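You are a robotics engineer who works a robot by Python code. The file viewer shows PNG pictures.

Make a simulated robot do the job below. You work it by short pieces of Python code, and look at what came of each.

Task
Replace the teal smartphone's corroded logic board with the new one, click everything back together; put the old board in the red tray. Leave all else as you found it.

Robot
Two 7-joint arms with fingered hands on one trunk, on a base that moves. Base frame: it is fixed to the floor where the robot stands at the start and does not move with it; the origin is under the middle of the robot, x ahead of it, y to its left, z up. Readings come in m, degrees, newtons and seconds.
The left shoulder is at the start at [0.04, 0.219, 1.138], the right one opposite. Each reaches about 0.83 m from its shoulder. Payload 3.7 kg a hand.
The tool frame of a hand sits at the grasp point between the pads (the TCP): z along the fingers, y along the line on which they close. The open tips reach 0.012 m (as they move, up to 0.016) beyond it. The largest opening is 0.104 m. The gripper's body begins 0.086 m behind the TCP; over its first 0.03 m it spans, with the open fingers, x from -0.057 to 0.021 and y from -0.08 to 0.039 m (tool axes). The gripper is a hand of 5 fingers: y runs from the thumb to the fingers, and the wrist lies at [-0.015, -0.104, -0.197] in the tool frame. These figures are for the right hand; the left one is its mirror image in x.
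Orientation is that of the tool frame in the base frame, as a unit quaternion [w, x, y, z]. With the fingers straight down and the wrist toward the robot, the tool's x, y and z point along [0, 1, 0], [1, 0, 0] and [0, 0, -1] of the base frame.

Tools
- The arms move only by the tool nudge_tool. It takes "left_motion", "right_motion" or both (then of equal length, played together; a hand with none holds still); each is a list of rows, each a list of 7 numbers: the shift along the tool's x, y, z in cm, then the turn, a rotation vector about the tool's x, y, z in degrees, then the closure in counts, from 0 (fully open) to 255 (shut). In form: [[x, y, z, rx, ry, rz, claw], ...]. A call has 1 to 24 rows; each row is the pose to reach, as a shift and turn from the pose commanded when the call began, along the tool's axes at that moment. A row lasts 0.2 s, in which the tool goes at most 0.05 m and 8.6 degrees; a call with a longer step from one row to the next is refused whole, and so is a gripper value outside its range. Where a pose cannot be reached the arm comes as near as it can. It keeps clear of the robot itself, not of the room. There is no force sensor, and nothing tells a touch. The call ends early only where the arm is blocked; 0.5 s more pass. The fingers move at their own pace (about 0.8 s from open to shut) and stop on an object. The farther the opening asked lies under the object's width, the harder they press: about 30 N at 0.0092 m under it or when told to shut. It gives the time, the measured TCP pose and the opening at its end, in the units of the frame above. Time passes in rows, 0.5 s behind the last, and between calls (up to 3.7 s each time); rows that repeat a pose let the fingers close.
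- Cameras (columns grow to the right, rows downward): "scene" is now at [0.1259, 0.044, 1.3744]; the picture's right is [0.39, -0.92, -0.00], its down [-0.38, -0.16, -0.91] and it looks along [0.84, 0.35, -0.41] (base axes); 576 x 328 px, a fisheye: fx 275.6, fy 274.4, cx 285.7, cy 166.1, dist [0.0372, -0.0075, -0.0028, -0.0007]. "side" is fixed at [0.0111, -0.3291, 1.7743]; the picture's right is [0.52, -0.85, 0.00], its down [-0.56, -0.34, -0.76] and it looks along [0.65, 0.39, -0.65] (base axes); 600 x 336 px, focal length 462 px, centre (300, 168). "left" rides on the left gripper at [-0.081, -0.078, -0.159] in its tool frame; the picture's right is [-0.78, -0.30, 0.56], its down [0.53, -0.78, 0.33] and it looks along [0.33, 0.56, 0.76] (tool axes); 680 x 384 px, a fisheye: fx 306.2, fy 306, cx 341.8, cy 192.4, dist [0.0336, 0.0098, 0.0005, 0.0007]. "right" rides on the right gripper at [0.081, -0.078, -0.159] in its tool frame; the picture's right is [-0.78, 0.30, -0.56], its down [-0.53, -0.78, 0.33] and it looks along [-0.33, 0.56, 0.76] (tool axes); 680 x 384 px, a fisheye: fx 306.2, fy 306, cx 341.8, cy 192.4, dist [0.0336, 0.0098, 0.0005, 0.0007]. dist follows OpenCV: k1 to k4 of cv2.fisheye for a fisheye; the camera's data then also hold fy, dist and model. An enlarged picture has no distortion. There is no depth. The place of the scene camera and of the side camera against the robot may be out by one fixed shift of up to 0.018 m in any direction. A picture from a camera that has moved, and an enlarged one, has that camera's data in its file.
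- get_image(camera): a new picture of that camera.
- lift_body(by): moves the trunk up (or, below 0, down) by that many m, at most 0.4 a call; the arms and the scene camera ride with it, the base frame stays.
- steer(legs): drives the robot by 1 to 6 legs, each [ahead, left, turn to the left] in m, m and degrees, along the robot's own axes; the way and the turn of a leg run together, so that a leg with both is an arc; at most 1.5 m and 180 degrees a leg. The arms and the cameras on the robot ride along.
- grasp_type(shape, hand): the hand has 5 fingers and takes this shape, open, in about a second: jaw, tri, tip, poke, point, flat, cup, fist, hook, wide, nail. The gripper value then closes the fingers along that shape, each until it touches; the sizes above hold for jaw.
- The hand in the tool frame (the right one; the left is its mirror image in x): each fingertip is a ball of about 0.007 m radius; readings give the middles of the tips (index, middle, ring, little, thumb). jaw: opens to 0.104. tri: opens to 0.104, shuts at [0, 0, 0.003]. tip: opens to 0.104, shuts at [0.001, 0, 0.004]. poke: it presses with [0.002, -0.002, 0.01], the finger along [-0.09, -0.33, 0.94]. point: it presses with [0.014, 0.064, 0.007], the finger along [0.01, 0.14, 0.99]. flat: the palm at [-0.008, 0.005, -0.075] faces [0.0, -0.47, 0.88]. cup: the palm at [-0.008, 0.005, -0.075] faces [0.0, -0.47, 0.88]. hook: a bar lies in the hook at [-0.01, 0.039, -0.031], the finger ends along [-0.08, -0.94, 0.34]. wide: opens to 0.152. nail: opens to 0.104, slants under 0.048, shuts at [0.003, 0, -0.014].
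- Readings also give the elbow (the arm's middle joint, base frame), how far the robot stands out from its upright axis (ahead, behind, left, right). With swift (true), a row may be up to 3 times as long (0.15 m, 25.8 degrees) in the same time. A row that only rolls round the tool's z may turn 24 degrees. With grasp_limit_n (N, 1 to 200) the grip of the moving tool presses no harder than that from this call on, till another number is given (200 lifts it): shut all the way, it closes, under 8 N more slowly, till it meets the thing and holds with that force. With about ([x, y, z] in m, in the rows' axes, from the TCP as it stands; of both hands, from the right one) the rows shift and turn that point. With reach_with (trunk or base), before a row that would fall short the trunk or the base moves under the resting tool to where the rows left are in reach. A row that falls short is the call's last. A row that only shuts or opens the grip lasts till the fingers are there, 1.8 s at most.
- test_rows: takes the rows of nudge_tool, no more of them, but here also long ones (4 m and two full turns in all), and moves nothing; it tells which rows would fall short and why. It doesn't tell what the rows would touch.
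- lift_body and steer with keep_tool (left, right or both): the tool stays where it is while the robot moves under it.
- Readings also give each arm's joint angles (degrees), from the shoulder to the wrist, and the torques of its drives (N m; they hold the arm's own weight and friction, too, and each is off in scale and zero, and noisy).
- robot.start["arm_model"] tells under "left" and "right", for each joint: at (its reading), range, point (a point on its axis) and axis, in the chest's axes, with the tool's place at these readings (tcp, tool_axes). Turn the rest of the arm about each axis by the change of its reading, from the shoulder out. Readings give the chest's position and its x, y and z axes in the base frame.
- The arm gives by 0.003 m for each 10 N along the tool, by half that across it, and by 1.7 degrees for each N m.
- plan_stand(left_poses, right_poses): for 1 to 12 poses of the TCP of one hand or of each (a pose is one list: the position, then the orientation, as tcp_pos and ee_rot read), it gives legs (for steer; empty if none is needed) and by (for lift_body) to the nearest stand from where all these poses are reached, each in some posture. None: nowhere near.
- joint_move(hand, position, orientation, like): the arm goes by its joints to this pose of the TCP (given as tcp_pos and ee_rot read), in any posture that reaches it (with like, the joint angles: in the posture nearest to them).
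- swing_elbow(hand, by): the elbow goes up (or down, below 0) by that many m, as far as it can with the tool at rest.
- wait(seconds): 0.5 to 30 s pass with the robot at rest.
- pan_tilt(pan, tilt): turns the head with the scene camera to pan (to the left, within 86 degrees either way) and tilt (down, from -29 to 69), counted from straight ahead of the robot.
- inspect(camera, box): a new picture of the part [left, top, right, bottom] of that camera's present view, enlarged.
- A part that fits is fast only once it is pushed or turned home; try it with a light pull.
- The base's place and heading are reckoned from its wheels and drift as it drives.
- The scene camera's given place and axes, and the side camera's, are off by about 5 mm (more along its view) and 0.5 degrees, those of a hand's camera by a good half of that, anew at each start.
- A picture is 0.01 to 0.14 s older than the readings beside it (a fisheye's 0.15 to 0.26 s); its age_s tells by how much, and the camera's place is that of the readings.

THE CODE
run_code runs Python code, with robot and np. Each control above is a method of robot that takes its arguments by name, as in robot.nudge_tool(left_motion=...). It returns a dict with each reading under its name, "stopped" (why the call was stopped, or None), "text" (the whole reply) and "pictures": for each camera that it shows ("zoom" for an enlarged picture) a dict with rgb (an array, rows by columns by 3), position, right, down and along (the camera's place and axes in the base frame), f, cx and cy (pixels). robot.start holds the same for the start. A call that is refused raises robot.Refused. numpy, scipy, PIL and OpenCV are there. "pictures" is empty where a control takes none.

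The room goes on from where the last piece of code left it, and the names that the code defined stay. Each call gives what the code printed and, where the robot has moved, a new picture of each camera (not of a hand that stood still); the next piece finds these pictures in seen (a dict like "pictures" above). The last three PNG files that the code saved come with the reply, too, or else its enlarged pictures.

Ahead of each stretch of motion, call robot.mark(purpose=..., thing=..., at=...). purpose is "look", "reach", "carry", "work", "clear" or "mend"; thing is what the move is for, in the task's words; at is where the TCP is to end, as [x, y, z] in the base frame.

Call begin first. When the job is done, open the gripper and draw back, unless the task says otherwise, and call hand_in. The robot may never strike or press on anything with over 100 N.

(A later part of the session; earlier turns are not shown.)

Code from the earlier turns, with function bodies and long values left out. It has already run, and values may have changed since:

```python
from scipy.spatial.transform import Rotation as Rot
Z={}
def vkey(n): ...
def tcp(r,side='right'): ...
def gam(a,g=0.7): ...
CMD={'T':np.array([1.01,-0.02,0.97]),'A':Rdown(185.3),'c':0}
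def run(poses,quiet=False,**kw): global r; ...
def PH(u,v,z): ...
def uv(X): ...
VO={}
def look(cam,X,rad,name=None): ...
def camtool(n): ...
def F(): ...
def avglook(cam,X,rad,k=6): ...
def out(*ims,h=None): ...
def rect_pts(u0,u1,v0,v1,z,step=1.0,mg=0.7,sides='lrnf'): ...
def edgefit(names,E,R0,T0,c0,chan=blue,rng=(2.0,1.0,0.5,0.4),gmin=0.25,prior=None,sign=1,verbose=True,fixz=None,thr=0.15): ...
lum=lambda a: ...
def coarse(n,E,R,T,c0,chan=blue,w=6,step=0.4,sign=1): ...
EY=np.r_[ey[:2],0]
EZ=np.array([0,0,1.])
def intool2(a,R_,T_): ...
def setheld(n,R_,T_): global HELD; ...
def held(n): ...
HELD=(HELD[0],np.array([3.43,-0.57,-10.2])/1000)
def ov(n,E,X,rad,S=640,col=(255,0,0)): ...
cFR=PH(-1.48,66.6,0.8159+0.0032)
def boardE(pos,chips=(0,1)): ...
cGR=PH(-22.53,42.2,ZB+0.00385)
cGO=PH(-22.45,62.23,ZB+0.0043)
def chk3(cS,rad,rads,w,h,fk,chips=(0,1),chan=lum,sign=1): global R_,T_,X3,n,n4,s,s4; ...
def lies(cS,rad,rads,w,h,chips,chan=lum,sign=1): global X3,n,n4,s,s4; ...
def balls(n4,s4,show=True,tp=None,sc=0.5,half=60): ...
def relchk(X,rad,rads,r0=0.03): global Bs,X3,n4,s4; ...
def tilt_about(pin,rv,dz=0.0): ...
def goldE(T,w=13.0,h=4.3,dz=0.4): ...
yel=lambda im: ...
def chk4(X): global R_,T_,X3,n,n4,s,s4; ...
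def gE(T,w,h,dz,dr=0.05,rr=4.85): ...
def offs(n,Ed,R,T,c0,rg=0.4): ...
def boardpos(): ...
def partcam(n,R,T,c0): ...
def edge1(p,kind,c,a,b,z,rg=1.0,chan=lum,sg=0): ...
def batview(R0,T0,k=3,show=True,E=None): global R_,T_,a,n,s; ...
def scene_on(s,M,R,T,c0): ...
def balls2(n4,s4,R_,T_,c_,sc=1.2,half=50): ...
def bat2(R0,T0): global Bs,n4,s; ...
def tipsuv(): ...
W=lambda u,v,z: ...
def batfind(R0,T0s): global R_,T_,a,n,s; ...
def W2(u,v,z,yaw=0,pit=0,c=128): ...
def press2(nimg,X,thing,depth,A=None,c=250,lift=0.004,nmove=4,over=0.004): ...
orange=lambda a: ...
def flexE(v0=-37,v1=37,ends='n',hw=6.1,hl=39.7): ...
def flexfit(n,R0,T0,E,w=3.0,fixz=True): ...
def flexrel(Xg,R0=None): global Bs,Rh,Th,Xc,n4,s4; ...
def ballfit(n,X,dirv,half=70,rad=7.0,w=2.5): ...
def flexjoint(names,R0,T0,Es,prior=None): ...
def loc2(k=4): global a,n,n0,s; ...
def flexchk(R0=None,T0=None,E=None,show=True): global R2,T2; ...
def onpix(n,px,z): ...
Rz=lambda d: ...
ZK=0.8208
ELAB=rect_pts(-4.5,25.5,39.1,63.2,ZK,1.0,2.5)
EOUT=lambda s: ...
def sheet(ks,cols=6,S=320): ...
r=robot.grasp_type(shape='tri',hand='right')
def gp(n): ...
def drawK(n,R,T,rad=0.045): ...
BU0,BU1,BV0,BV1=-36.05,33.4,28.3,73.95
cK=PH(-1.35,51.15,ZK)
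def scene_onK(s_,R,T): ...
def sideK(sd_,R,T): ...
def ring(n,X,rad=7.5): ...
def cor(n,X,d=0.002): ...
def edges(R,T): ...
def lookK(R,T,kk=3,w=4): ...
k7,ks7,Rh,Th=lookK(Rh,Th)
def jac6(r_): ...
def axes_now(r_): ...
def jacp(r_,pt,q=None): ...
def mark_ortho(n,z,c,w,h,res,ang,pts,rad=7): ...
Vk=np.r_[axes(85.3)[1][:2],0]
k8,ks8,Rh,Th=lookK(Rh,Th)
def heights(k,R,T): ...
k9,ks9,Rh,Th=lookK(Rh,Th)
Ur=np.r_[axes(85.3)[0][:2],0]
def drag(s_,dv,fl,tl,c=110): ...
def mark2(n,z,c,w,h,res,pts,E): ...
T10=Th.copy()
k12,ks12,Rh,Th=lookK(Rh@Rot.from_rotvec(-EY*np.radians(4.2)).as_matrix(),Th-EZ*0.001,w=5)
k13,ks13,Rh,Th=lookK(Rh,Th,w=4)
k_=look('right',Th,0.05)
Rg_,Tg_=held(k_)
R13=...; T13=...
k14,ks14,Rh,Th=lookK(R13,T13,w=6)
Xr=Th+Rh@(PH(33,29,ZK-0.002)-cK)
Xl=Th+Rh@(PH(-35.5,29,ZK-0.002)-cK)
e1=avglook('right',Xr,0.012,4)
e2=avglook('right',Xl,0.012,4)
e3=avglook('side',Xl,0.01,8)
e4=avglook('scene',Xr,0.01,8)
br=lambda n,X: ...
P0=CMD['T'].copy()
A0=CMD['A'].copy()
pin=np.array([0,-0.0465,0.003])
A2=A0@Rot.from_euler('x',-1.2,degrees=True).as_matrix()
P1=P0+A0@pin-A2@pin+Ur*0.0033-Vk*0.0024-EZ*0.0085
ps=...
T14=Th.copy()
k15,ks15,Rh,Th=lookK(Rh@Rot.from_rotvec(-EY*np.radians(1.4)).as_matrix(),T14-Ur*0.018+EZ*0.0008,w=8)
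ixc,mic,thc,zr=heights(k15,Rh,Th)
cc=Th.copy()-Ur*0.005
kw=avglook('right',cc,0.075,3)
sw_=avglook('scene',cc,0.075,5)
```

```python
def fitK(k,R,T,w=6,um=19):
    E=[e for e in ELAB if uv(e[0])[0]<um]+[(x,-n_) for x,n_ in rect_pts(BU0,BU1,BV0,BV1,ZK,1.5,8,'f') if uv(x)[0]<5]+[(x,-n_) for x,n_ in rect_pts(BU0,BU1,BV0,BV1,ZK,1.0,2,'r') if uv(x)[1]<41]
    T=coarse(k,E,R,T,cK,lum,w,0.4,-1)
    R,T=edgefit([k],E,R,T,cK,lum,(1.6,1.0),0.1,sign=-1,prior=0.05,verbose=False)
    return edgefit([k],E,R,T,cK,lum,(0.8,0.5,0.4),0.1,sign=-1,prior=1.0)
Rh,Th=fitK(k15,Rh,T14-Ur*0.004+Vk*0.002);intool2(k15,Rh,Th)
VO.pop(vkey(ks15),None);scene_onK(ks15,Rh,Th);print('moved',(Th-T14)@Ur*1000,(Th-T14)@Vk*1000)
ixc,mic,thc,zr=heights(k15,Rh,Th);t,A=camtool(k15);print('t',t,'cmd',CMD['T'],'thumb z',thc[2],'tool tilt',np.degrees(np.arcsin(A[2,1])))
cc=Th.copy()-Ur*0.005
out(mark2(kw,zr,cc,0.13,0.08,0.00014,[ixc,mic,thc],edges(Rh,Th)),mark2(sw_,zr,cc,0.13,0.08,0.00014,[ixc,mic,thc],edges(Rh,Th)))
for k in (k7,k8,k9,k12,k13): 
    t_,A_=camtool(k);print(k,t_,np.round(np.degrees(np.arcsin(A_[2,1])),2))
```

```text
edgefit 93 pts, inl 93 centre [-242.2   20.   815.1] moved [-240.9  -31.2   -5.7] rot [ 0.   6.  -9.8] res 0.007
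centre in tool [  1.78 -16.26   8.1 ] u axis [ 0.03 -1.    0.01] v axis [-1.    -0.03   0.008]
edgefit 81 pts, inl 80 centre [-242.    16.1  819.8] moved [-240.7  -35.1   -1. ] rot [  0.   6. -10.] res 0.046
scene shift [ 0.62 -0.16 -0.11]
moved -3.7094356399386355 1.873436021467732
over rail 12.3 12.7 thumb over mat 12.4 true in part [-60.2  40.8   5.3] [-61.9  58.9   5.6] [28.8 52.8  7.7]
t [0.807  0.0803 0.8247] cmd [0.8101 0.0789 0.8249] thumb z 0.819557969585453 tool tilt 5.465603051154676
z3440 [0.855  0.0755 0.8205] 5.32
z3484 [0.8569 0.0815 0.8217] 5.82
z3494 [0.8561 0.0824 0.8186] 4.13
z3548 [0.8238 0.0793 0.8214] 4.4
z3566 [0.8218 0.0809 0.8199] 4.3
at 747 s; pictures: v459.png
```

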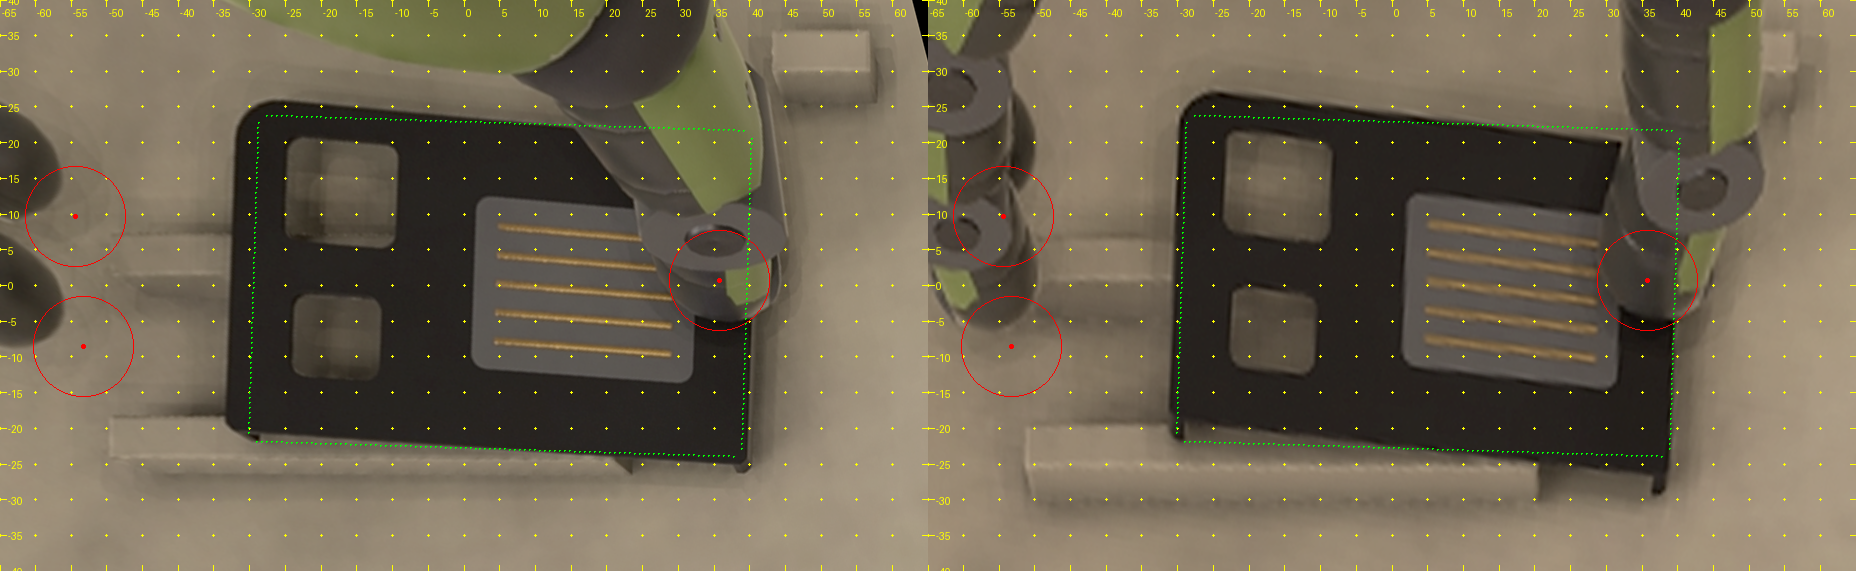

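```python
P0=CMD['T'].copy();A0=CMD['A'].copy()
P1=P0+Ur*0.014+Vk*0.0013-EZ*0.0040
ps=[(P0+EZ*0.0025+Ur*0.001,A0,68),(P0+EZ*0.003+Ur*0.007+Vk*0.0007,A0,68),(P0+EZ*0.0015+Ur*0.013+Vk*0.0013,A0,68),(P1+EZ*0.0018+Ur*0.0005,A0,68),(P1,A0,68)]
for s_,z_ in ((2,0),(6.5,0.0),(11,0.4),(15,0.9),(18,1.3),(17,1.3),(14.5,1.1)): ps.append((P1-Ur*s_/1000+EZ*z_/1000,A0,68))
robot.mark(purpose='mend',thing='bracket',at=[float(x) for x in ps[-1][0]])
T15=Th.copy()
run(ps);F()
k16=avglook('right',T15-Ur*0.014,0.062,3);ks16=avglook('scene',T15-Ur*0.014,0.07,5)
Rh,Th=fitK(k16,Rz(1)@Rh@Rot.from_rotvec(-EY*np.radians(2.5)).as_matrix(),T15-Ur*0.013+EZ*0.0008,w=8);intool2(k16,Rh,Th);scene_onK(ks16,Rh,Th);print('moved',(Th-T15)@Ur*1000,(Th-T15)@Vk*1000)
ixc,mic,thc,zr=heights(k16,Rh,Th)
cc=Th.copy()-Ur*0.005
kw=avglook('right',cc,0.075,3);sw_=avglook('scene',cc,0.075,5)
out(mark2(kw,zr,cc,0.13,0.08,0.00014,[ixc,mic,thc],edges(Rh,Th)),mark2(sw_,zr,cc,0.13,0.08,0.00014,[ixc,mic,thc],edges(Rh,Th)))
```

```text
t 749.4 stop None tcp [0.8092 0.0802 0.8234] err mm [-0.5 -0.1  1.4] deg [-0.01  0.01  0.05] w 0.0737 
  tips [0.0095, 0.0444, 0.0042] [-0.0089, 0.0455, 0.0039] [-0.0002, -0.046, 0.0031] 
  q [71.0, 39.7, -85.6, 88.2, 102.9, -46.5, -42.3] tau [12.27, 1.91, 7.66, 2.15, 0.33, 0.49, -0.06] chest [0.7891, -0.4225, 1.1382]
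  F [-1.6  1.8  0.7]
edgefit 95 pts, inl 95 centre [-251.8   20.3  817.9] moved [-250.5  -30.9   -2.9] rot [-0.3  3.7 -7.5] res 0.01
centre in tool [ 4.51 -3.21  4.88] u axis [-0.011 -0.999 -0.033] v axis [-1.     0.01   0.011]
edgefit 92 pts, inl 91 centre [-255.7   17.1  820. ] moved [-254.4  -34.1   -0.8] rot [-0.3  3.7 -7.5] res 0.053
scene shift [-3.79 -1.11 -0.86]
moved -9.493510281489336 -1.0155259121033915
over rail 9.3 9.7 thumb over mat 6.5 true in part [-47.3  45.7   4.2] [-48.3  63.9   4.6] [42.1 54.2  2.8]
at 749 s; pictures: scene, right, side, v460.png
```

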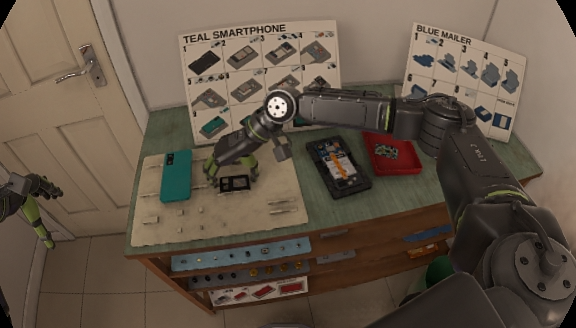

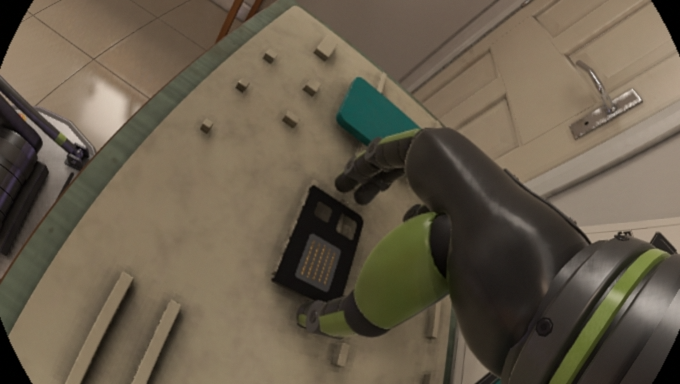

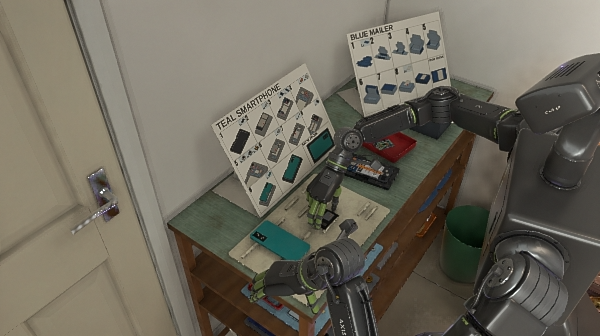

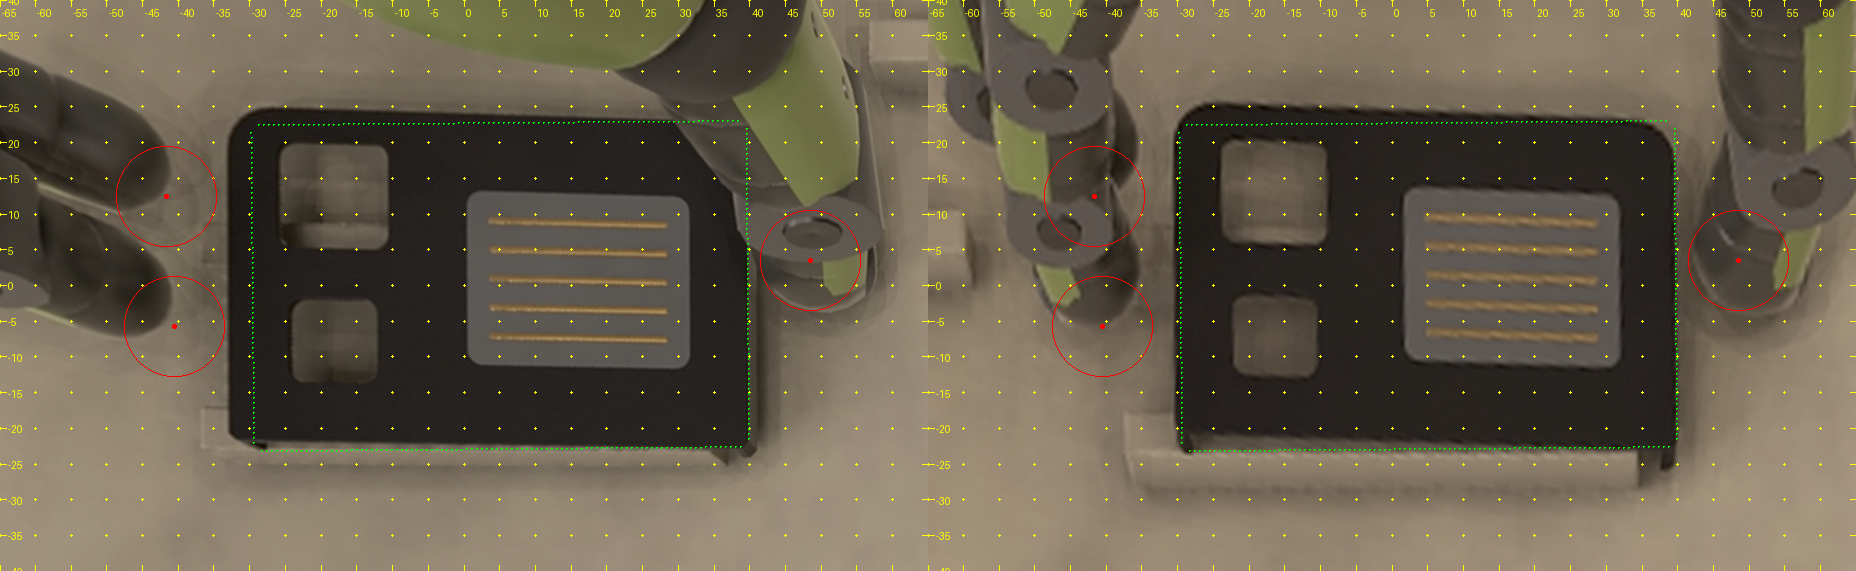

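```python
P0=CMD['T'].copy();A0=CMD['A'].copy();pin=np.array([0,-0.046,0.003])
A2=Rz(0.4)@A0@Rot.from_euler('x',2.1,degrees=True).as_matrix()
P1=P0+A0@pin-A2@pin+Vk*0.0021+Ur*0.0003-EZ*0.0028
ps=[(P0+(P1-P0)*[1,1,0.15],Rz(0.4)@A0,68),(P0+(P1-P0)*[1,1,0.65],A2,68),(P1,A2,68)]
robot.mark(purpose='reach',thing='bracket',at=[float(x) for x in P1])
run(ps);F();tp=np.array(r['right_fingertips']);print('thumb z by reading',(np.array(r['right_tcp_pos'])+tcp(r)[1]@tp[4])[2])
k17,ks17,Rh,Th=lookK(Rh,Th,w=4);scene_onK(ks17,Rh,Th)
ixc,mic,thc,zr=heights(k17,Rh,Th)
def thumbviews(k,Rh,Th,thc):
    sd_=avglook('side',Th+Ur*0.025,0.035,8);a1_=avglook('scene',thc,0.02,6)
    try: sideK(sd_,Rh,Th)
    except Exception as e: print(e)
    out(ov(sd_,ring(sd_,thc)+edges(Rh,Th),thc,0.018,640),ov(a1_,ring(a1_,thc)+edges(Rh,Th),thc,0.018,640),drawK(k,Rh,Th,0.055),h=640)
thumbviews(k17,Rh,Th,thc)
cc=Th.copy()-Ur*0.03
out(mark2(k17,zr,cc,0.06,0.06,0.0001,[ixc,mic],edges(Rh,Th)),mark2(ks17,zr,cc,0.06,0.06,0.0001,[ixc,mic],edges(Rh,Th)))
```

```text
t 750.5 stop None tcp [0.8086 0.0821 0.8181] err mm [-1.3  0.1  0.5] deg [ 0.18  0.24 -0.27] w 0.0764 
  tips [0.0095, 0.0444, 0.0042] [-0.0089, 0.0455, 0.0039] [-0.0002, -0.046, 0.0031] 
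  q [71.8, 38.4, -86.5, 87.1, 101.6, -47.5, -41.0] tau [11.64, 1.63, 5.43, 1.37, -0.05, 0.24, -0.04] chest [0.7889, -0.4229, 1.1382]
  F [-1.8  2.2 -3.8]
thumb z by reading 0.8120096952225123
edgefit 92 pts, inl 92 centre [-255.5   21.   817.7] moved [-254.2  -30.2   -3.1] rot [ 0.1  3.5 -7.7] res 0.006
centre in tool [ 5.98 -1.49  1.97] u axis [-0.008 -1.    -0.   ] v axis [-1.     0.008  0.004]
tips in part frame (index, middle, thumb) [-47.3  48.   -2.2] [-48.2  66.4  -1.9] [43.2 57.  -1.1] t [0.8081 0.0836 0.8198]
edgefit 92 pts, inl 92 centre [-255.7   17.4  819.5] moved [-254.4  -33.8   -1.3] rot [ 0.1  3.5 -7.5] res 0.04
scene shift [-0.01 -1.37 -1.06]
over rail 4.8 5.1 thumb over mat 5.0 true in part [-45.7  47.1  -0.2] [-46.7  65.3   0.1] [43.7 55.8  1.3]
edgefit 31 pts, inl 31 centre [-256.1   20.1  817.7] moved [-254.8  -31.1   -3.1] rot [ 0.1  3.5 -7.4] res 0.018
at 750 s; pictures: scene, right, side, v461.png, v462.png
```

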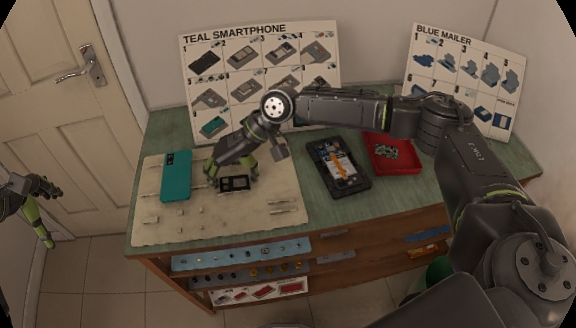

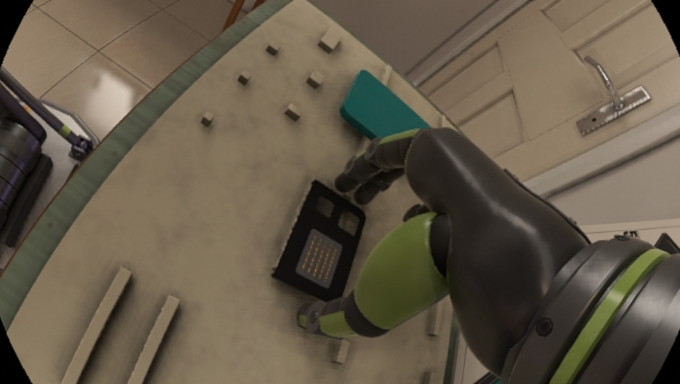

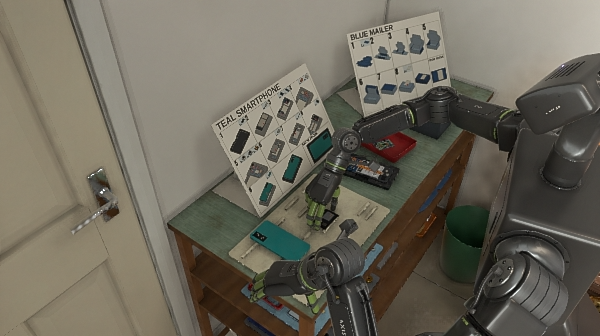

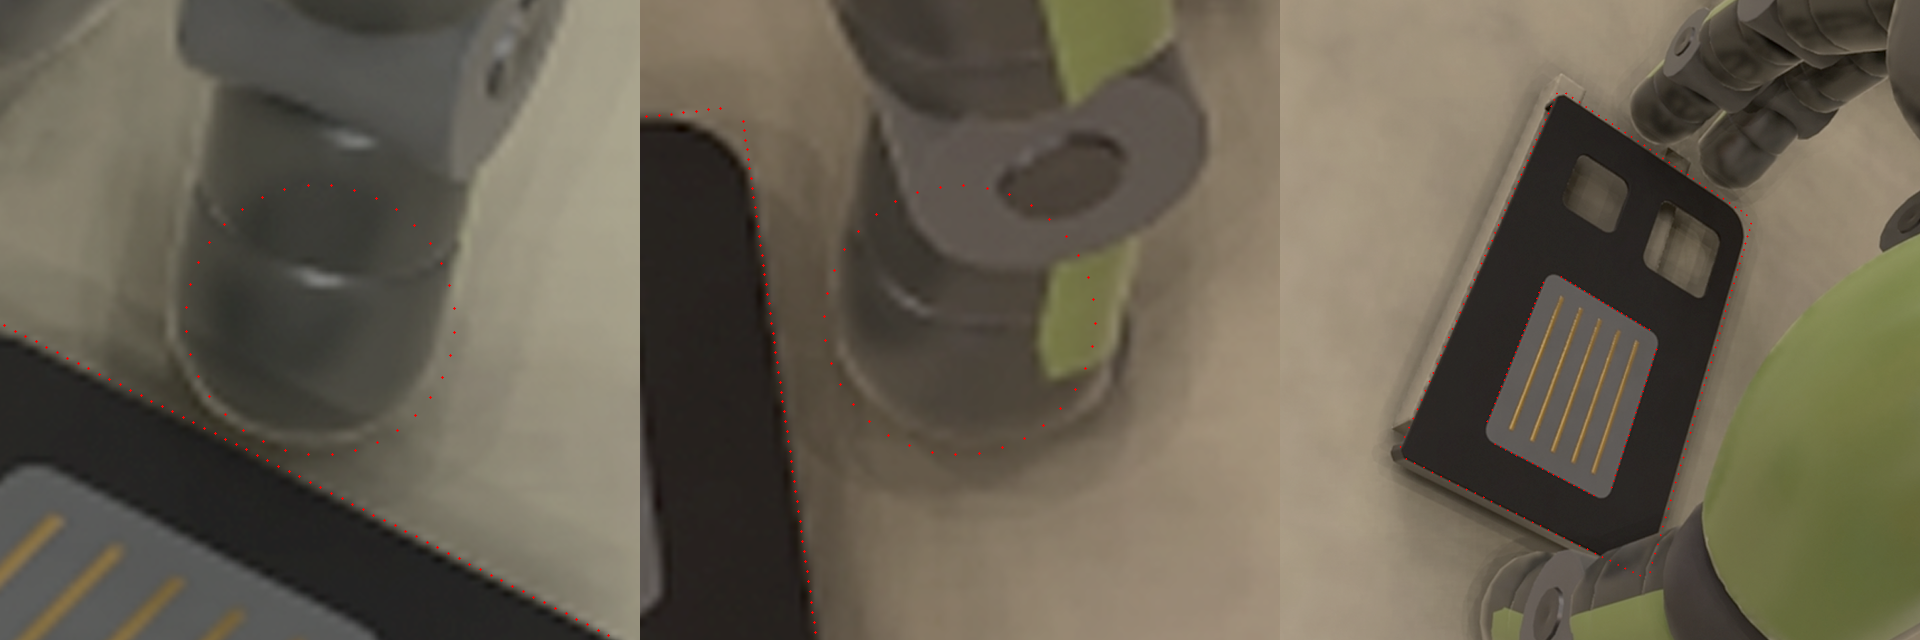

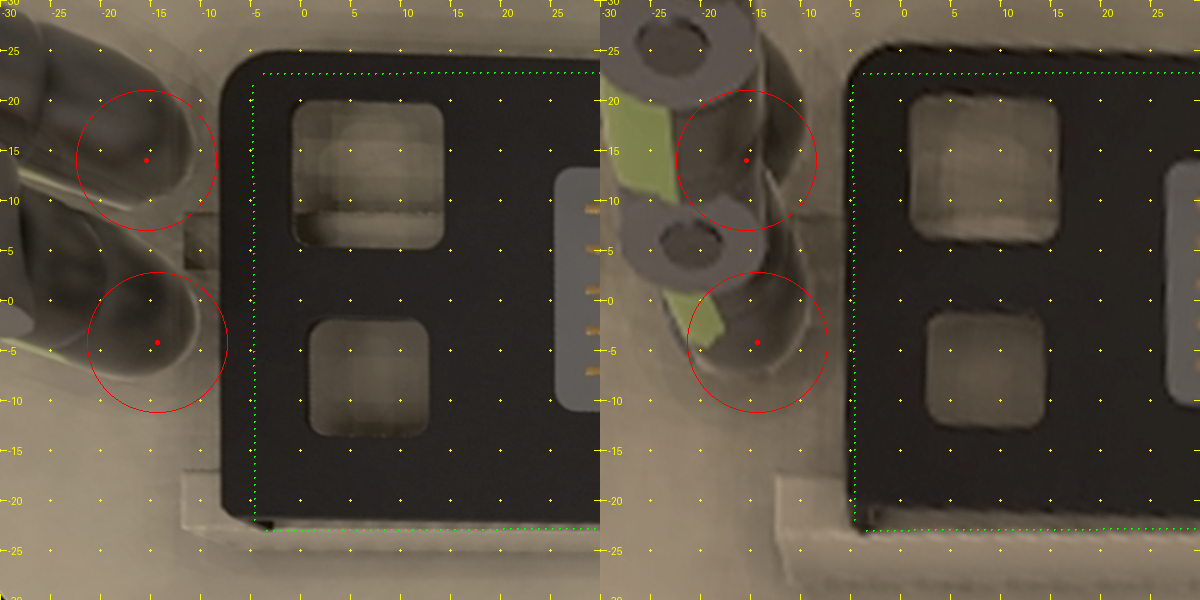

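```python
P1=CMD['T']+EZ*0.0005-Ur*0.0004;A0=CMD['A'].copy()
robot.mark(purpose='reach',thing='bracket',at=[float(x) for x in P1])
run([(P1,A0,80),(P1,A0,95),(P1,A0,112),(P1,A0,125),(P1,A0,125)],grasp_limit_n=3);F()
k18,ks18,Rh,Th=lookK(Rh,Th,w=4);scene_onK(ks18,Rh,Th)
ixc,mic,thc,zr=heights(k18,Rh,Th)
thumbviews(k18,Rh,Th,thc)
a2_=avglook('scene',ixc,0.02,6);a4_=avglook('right',ixc,0.03,3)
out(ov(a2_,ring(a2_,ixc,7)+ring(a2_,mic,7)+edges(Rh,Th),ixc,0.022,800),ov(a4_,ring(a4_,ixc,7)+ring(a4_,mic,7)+edges(Rh,Th),(ixc+mic)/2,0.022,800))
```

```text
t 752.2 stop None tcp [0.809  0.0818 0.8179] err mm [-0.5 -0.3 -0.2] deg [ 0.01  0.09 -0.27] w 0.0652 
  tips [0.0093, 0.0388, 0.0045] [-0.0088, 0.0403, 0.0044] [0.0, -0.043, 0.0035] 
  q [71.8, 38.5, -86.5, 87.2, 101.5, -47.6, -40.8] tau [11.53, 0.98, 6.55, 2.2, 0.24, 0.67, 0.05] chest [0.7891, -0.4227, 1.1382]
  F [-4.   2.4 -2.5]
edgefit 92 pts, inl 92 centre [-254.    20.7  817.3] moved [-252.7  -30.5   -3.5] rot [ 0.1  3.6 -7.4] res 0.005
centre in tool [ 5.72 -2.69  2.18] u axis [-0.012 -1.     0.004] v axis [-1.     0.012  0.005]
tips in part frame (index, middle, thumb) [-42.9  48.1  -2.5] [-44.1  66.2  -2.3] [39.  56.4 -1.1] t [0.8084 0.0832 0.8197]
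edgefit 92 pts, inl 92 centre [-254.3   17.2  819.5] moved [-253.   -34.    -1.3] rot [ 0.1  3.6 -7.4] res 0.034
scene shift [-0.14 -1.11 -0.86]
over rail 4.3 4.5 thumb over mat 5.2 true in part [-41.4  47.2  -0.4] [-42.7  65.1  -0.3] [39.5 55.2  1.2]
edgefit 31 pts, inl 31 centre [-253.6   20.9  817.3] moved [-252.3  -30.3   -3.5] rot [ 0.1  3.6 -7.3] res 0.016
at 752 s; pictures: scene, right, side, v463.png, v464.png
```

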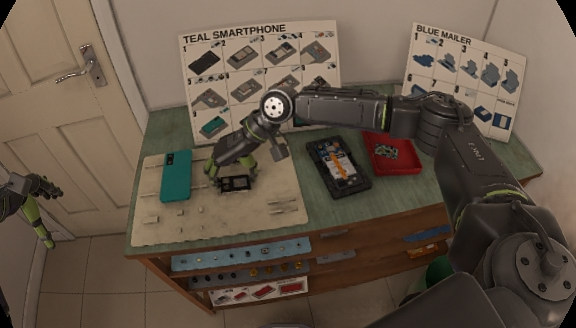

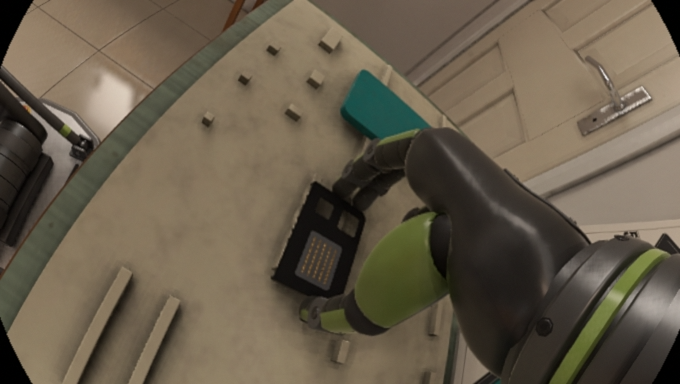

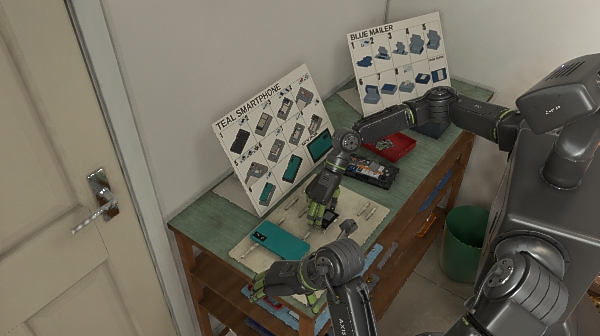

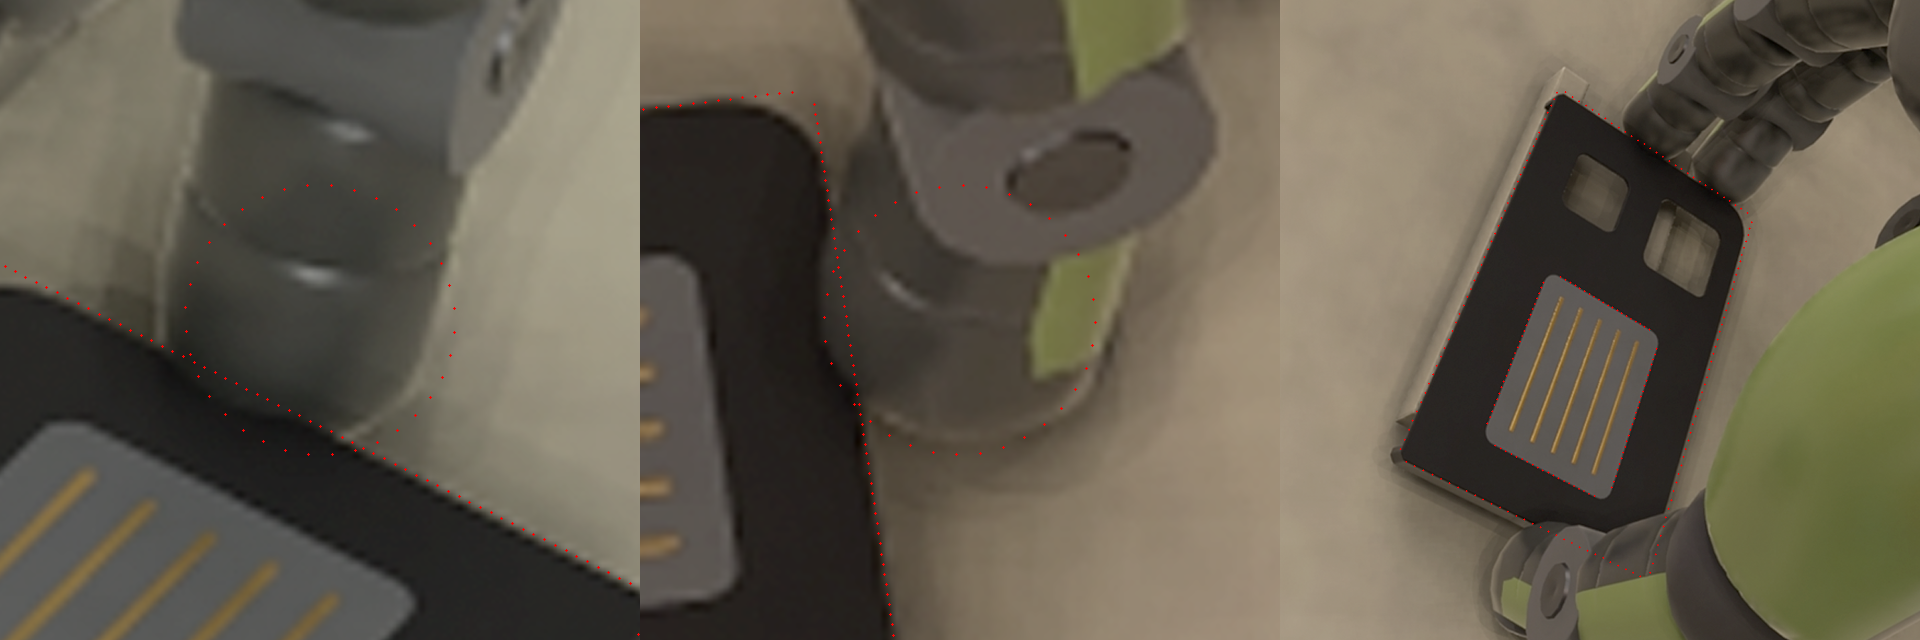

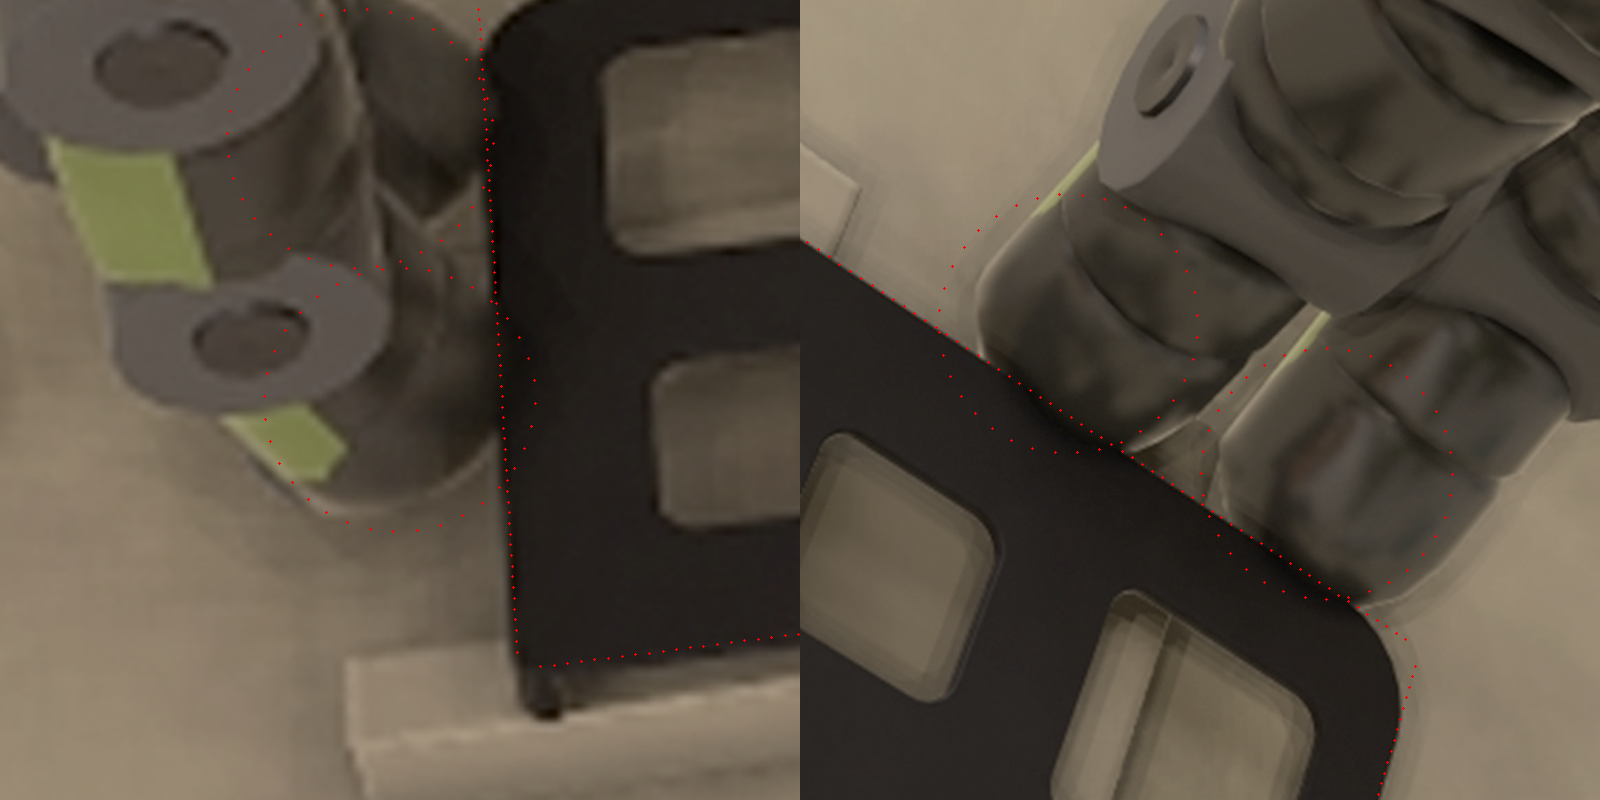

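```python
setheld(k18,Rh,Th);PD0=CMD['T'].copy();AD0=CMD['A'].copy();pinT=np.array([0,-0.041,0.003])
ps=[drag(0,0,1.2,2.0,125),drag(0.5,0,2.3,5.2,125),drag(4,0,3.0,7.4,125),drag(8,0,3.0,7.6,125)]
robot.mark(purpose='carry',thing='bracket',at=[float(x) for x in ps[-1][0]])
T18=Th.copy();R18=Rh.copy()
run(ps);F()
k_=avglook('right',T18-Ur*0.008,0.06,3);Rg_,Tg_=held(k_);print(Tg_,HELD[1]*1000)
s_=avglook('scene',T18-Ur*0.008,0.06,5)
out(gam(Z[k_]['rgb']),gam(Z[s_]['rgb']))
```

```text
t 753.3 stop None tcp [0.8002 0.0837 0.823 ] err mm [-1.1  0.9 -0.3] deg [-0.17  0.27 -0.27] w 0.0646 
  tips [0.0093, 0.0388, 0.0045] [-0.0088, 0.0403, 0.0044] [-0.0004, -0.0424, 0.0024] 
  q [74.1, 35.9, -87.9, 86.4, 99.2, -49.9, -36.8] tau [12.62, 1.35, 7.21, 1.95, 0.17, 0.64, 0.02] chest [0.7887, -0.4223, 1.1382]
  F [-2.3  2.5 -0.2]
[0.8028 0.0766 0.8203] [ 5.722 -2.686  2.18 ]
at 753 s; pictures: scene, right, side, v465.png
```

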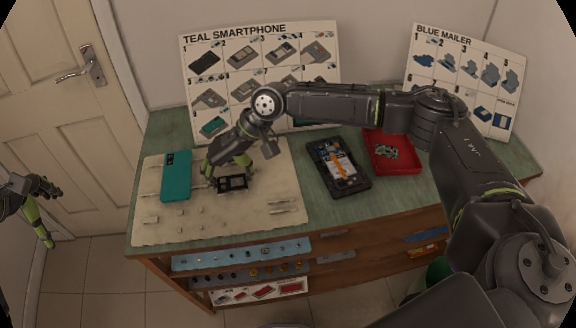

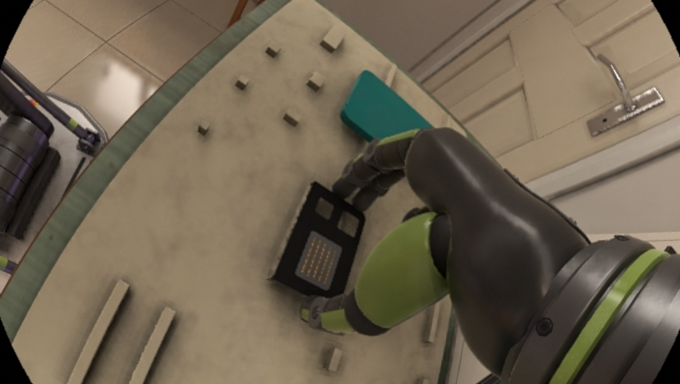

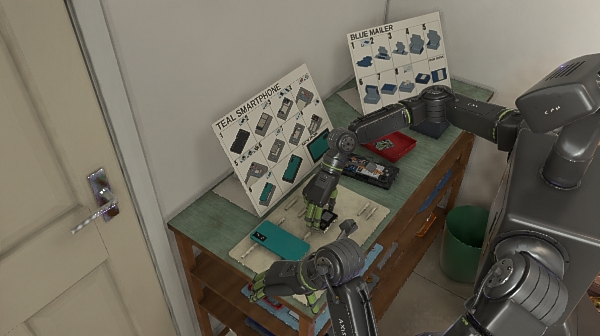

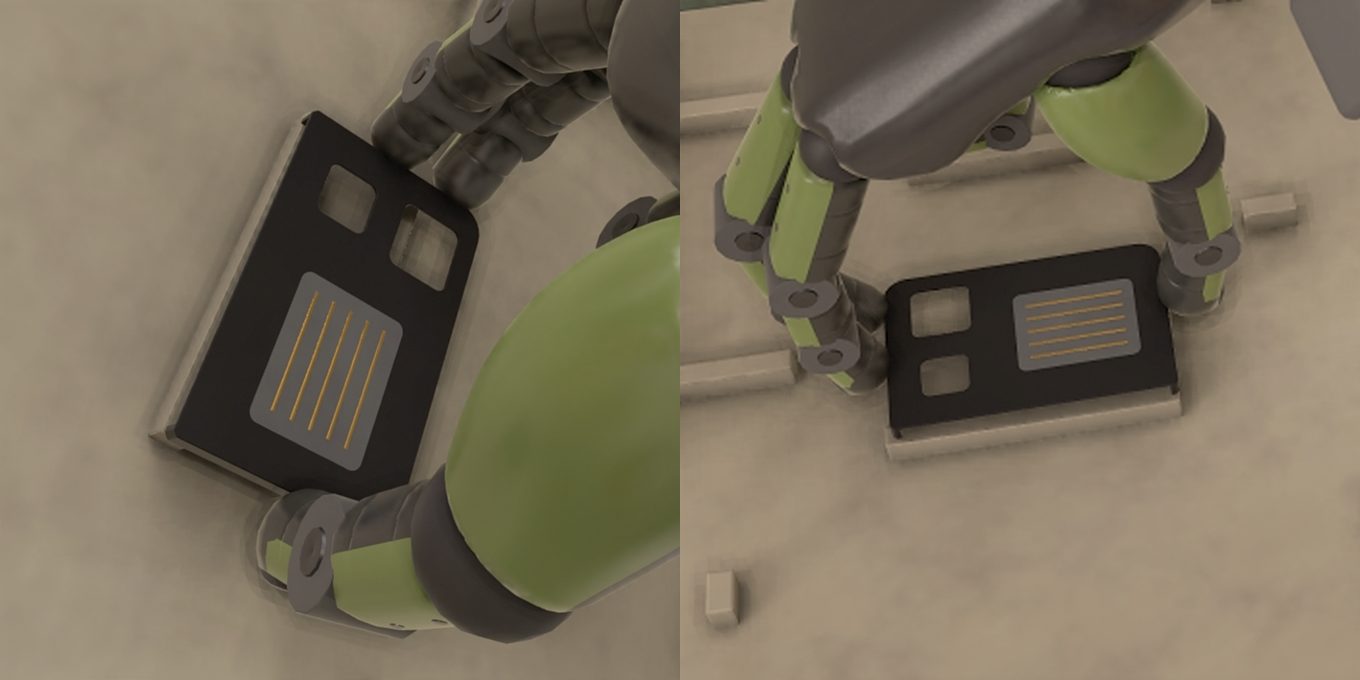

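```python
k19,ks19,Rh,Th=lookK(Rg_,Tg_,w=3);heights(k19,Rh,Th)
r=robot.wait(seconds=3);print(r['right_gripper_width'],r['right_fingertips'])
k20,ks20,Rh,Th=lookK(Rh,Th,w=3);scene_onK(ks20,Rh,Th);ixc,mic,thc,zr=heights(k20,Rh,Th)
thumbviews(k20,Rh,Th,thc)
```

```text
edgefit 92 pts, inl 92 centre [-261.6   20.5  820.3] moved [-260.3  -30.7   -0.5] rot [-0.4  0.7 -7.2] res 0.005
centre in tool [ 5.61 -2.73  2.22] u axis [-0.014 -1.     0.005] v axis [-1.     0.014  0.004]
tips in part frame (index, middle, thumb) [-42.9  48.1  -2.5] [-44.2  66.2  -2.3] [38.4 56.6  0. ] t [0.8006 0.0825 0.8225]
over rail 4.1 4.0 thumb over mat 6.7 true in part [-41.4  47.1  -0.4] [-42.7  65.1  -0.3] [38.9 55.4  2.4]
0.0646 [[0.0093, 0.0388, 0.0045], [-0.0088, 0.0403, 0.0044], [-0.0255, -0.0059, -0.0596], [-0.0359, -0.0072, -0.0665], [-0.0004, -0.0424, 0.0024]]
edgefit 92 pts, inl 92 centre [-261.7   20.2  820.1] moved [-260.4  -31.    -0.7] rot [-0.4  0.8 -7.2] res 0.006
centre in tool [ 5.61 -2.66  2.32] u axis [-0.015 -1.     0.006] v axis [-1.     0.015  0.004]
tips in part frame (index, middle, thumb) [-42.8  48.1  -2.4] [-44.1  66.2  -2.3] [38.5 56.6  0.2] t [0.8007 0.0822 0.8225]
edgefit 92 pts, inl 92 centre [-262.8   18.5  822.9] moved [-261.5  -32.7    2.1] rot [-0.4  0.8 -7. ] res 0.039
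scene shift [-1.11  0.27  0.22]
over rail 4.1 4.1 thumb over mat 6.8 true in part [-41.4  47.2  -0.4] [-42.6  65.1  -0.3] [39.  55.4  2.5]
edgefit 31 pts, inl 31 centre [-261.8   22.   820.1] moved [-260.5  -29.2   -0.7] rot [-0.4  0.8 -7.1] res 0.006
at 756 s; pictures: scene, side, v466.png
```

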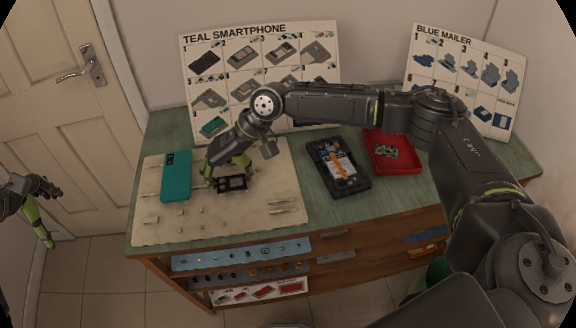

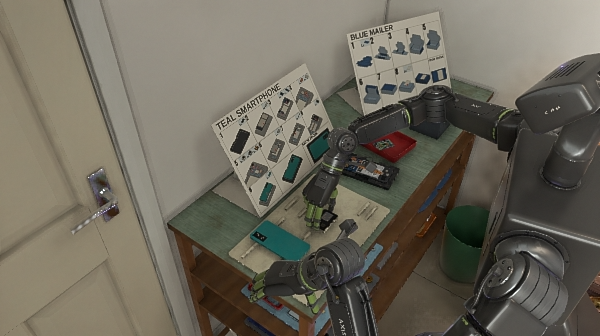

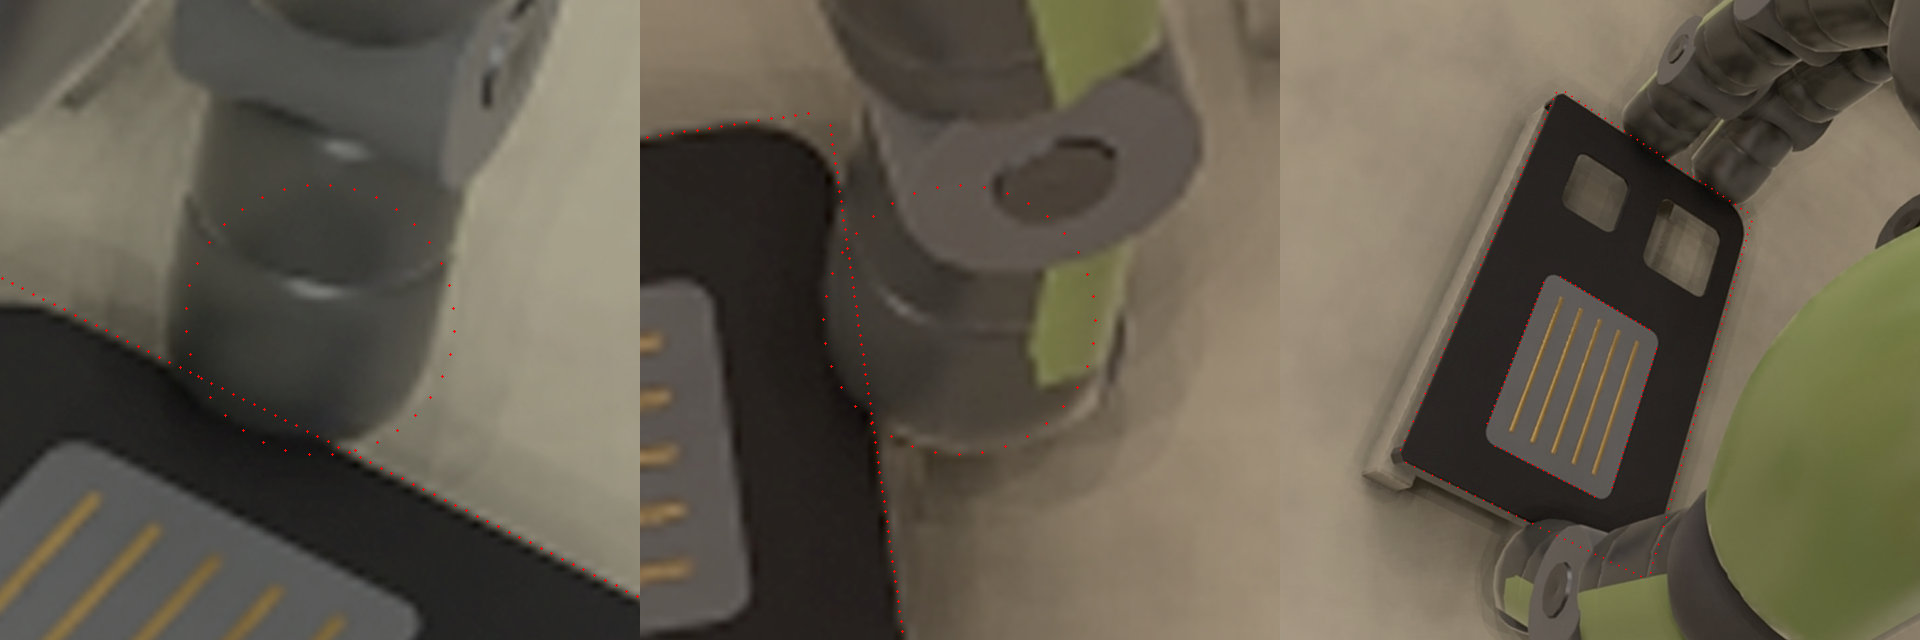

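```python
r=robot.wait(seconds=5);print(r['right_gripper_width'],r['right_fingertips'],r['time_s'])
k21,ks21,Rh,Th=lookK(Rh,Th,w=3);setheld(k21,Rh,Th)
print(uv(cK),ZK)
# seated targets from the early pictures, same label fit
for nm in ('z8','z15'):
    E=[e for e in ELAB if not(uv(e[0])[0]>19 and uv(e[0])[1]>52)]
    Rq,Tq=edgefit([nm],E,np.eye(3),cK,cK,lum,(0.8,0.5,0.4),0.1,sign=-1,prior=0.3);Rq,Tq=edgefit([nm],E,np.eye(3),cK,cK,lum,(0.8,0.5,0.4),0.1,sign=-1,prior=0.01,fixz=ZK)
print(uv(cGO),uv(cGR),uv(cFR))
```

```text
0.0639 [[0.0085, 0.0388, 0.0031], [-0.0088, 0.0403, 0.0044], [-0.0255, -0.0059, -0.0596], [-0.0359, -0.0072, -0.0665], [-0.0004, -0.0424, 0.0024]] 761.3
edgefit 92 pts, inl 92 centre [-261.9   20.3  820.1] moved [-260.6  -30.9   -0.7] rot [ 1.1  1.  -7.5] res 0.005
centre in tool [ 5.54 -2.43  2.38] u axis [-0.01 -1.    0.01] v axis [-1.     0.01  -0.021]
tips in part frame (index, middle, thumb) [-42.6  48.6  -1.1] [-43.9  65.9  -2.7] [38.7 56.7  0.3] t [0.8007 0.0822 0.8225]
[ -1.3  51.2 820.8] 0.8208
edgefit 79 pts, inl 79 centre [ -1.2  51.  821.4] moved [ 0.1 -0.2  0.6] rot [-0.1 -0.  -0.1] res 0.003
edgefit 79 pts, inl 79 centre [ -1.5  51.3 820.8] moved [-0.2  0.1  0. ] rot [ 0.   0.  -0.1] res 0.03
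edgefit 79 pts, inl 79 centre [ -1.2  51.1 821. ] moved [ 0.1 -0.1  0.2] rot [-0.3  0.3 -0.1] res 0.004
edgefit 79 pts, inl 79 centre [ -1.3  51.2 820.8] moved [0. 0. 0.] rot [-0.   0.  -0.2] res 0.022
[-22.5  62.2 820.2] [-22.5  42.2 819.8] [ -1.5  66.6 819.1]
at 761 s; pictures: scene, side, 4539_zoom.png, 4540_zoom.png, 4541_zoom.png
```

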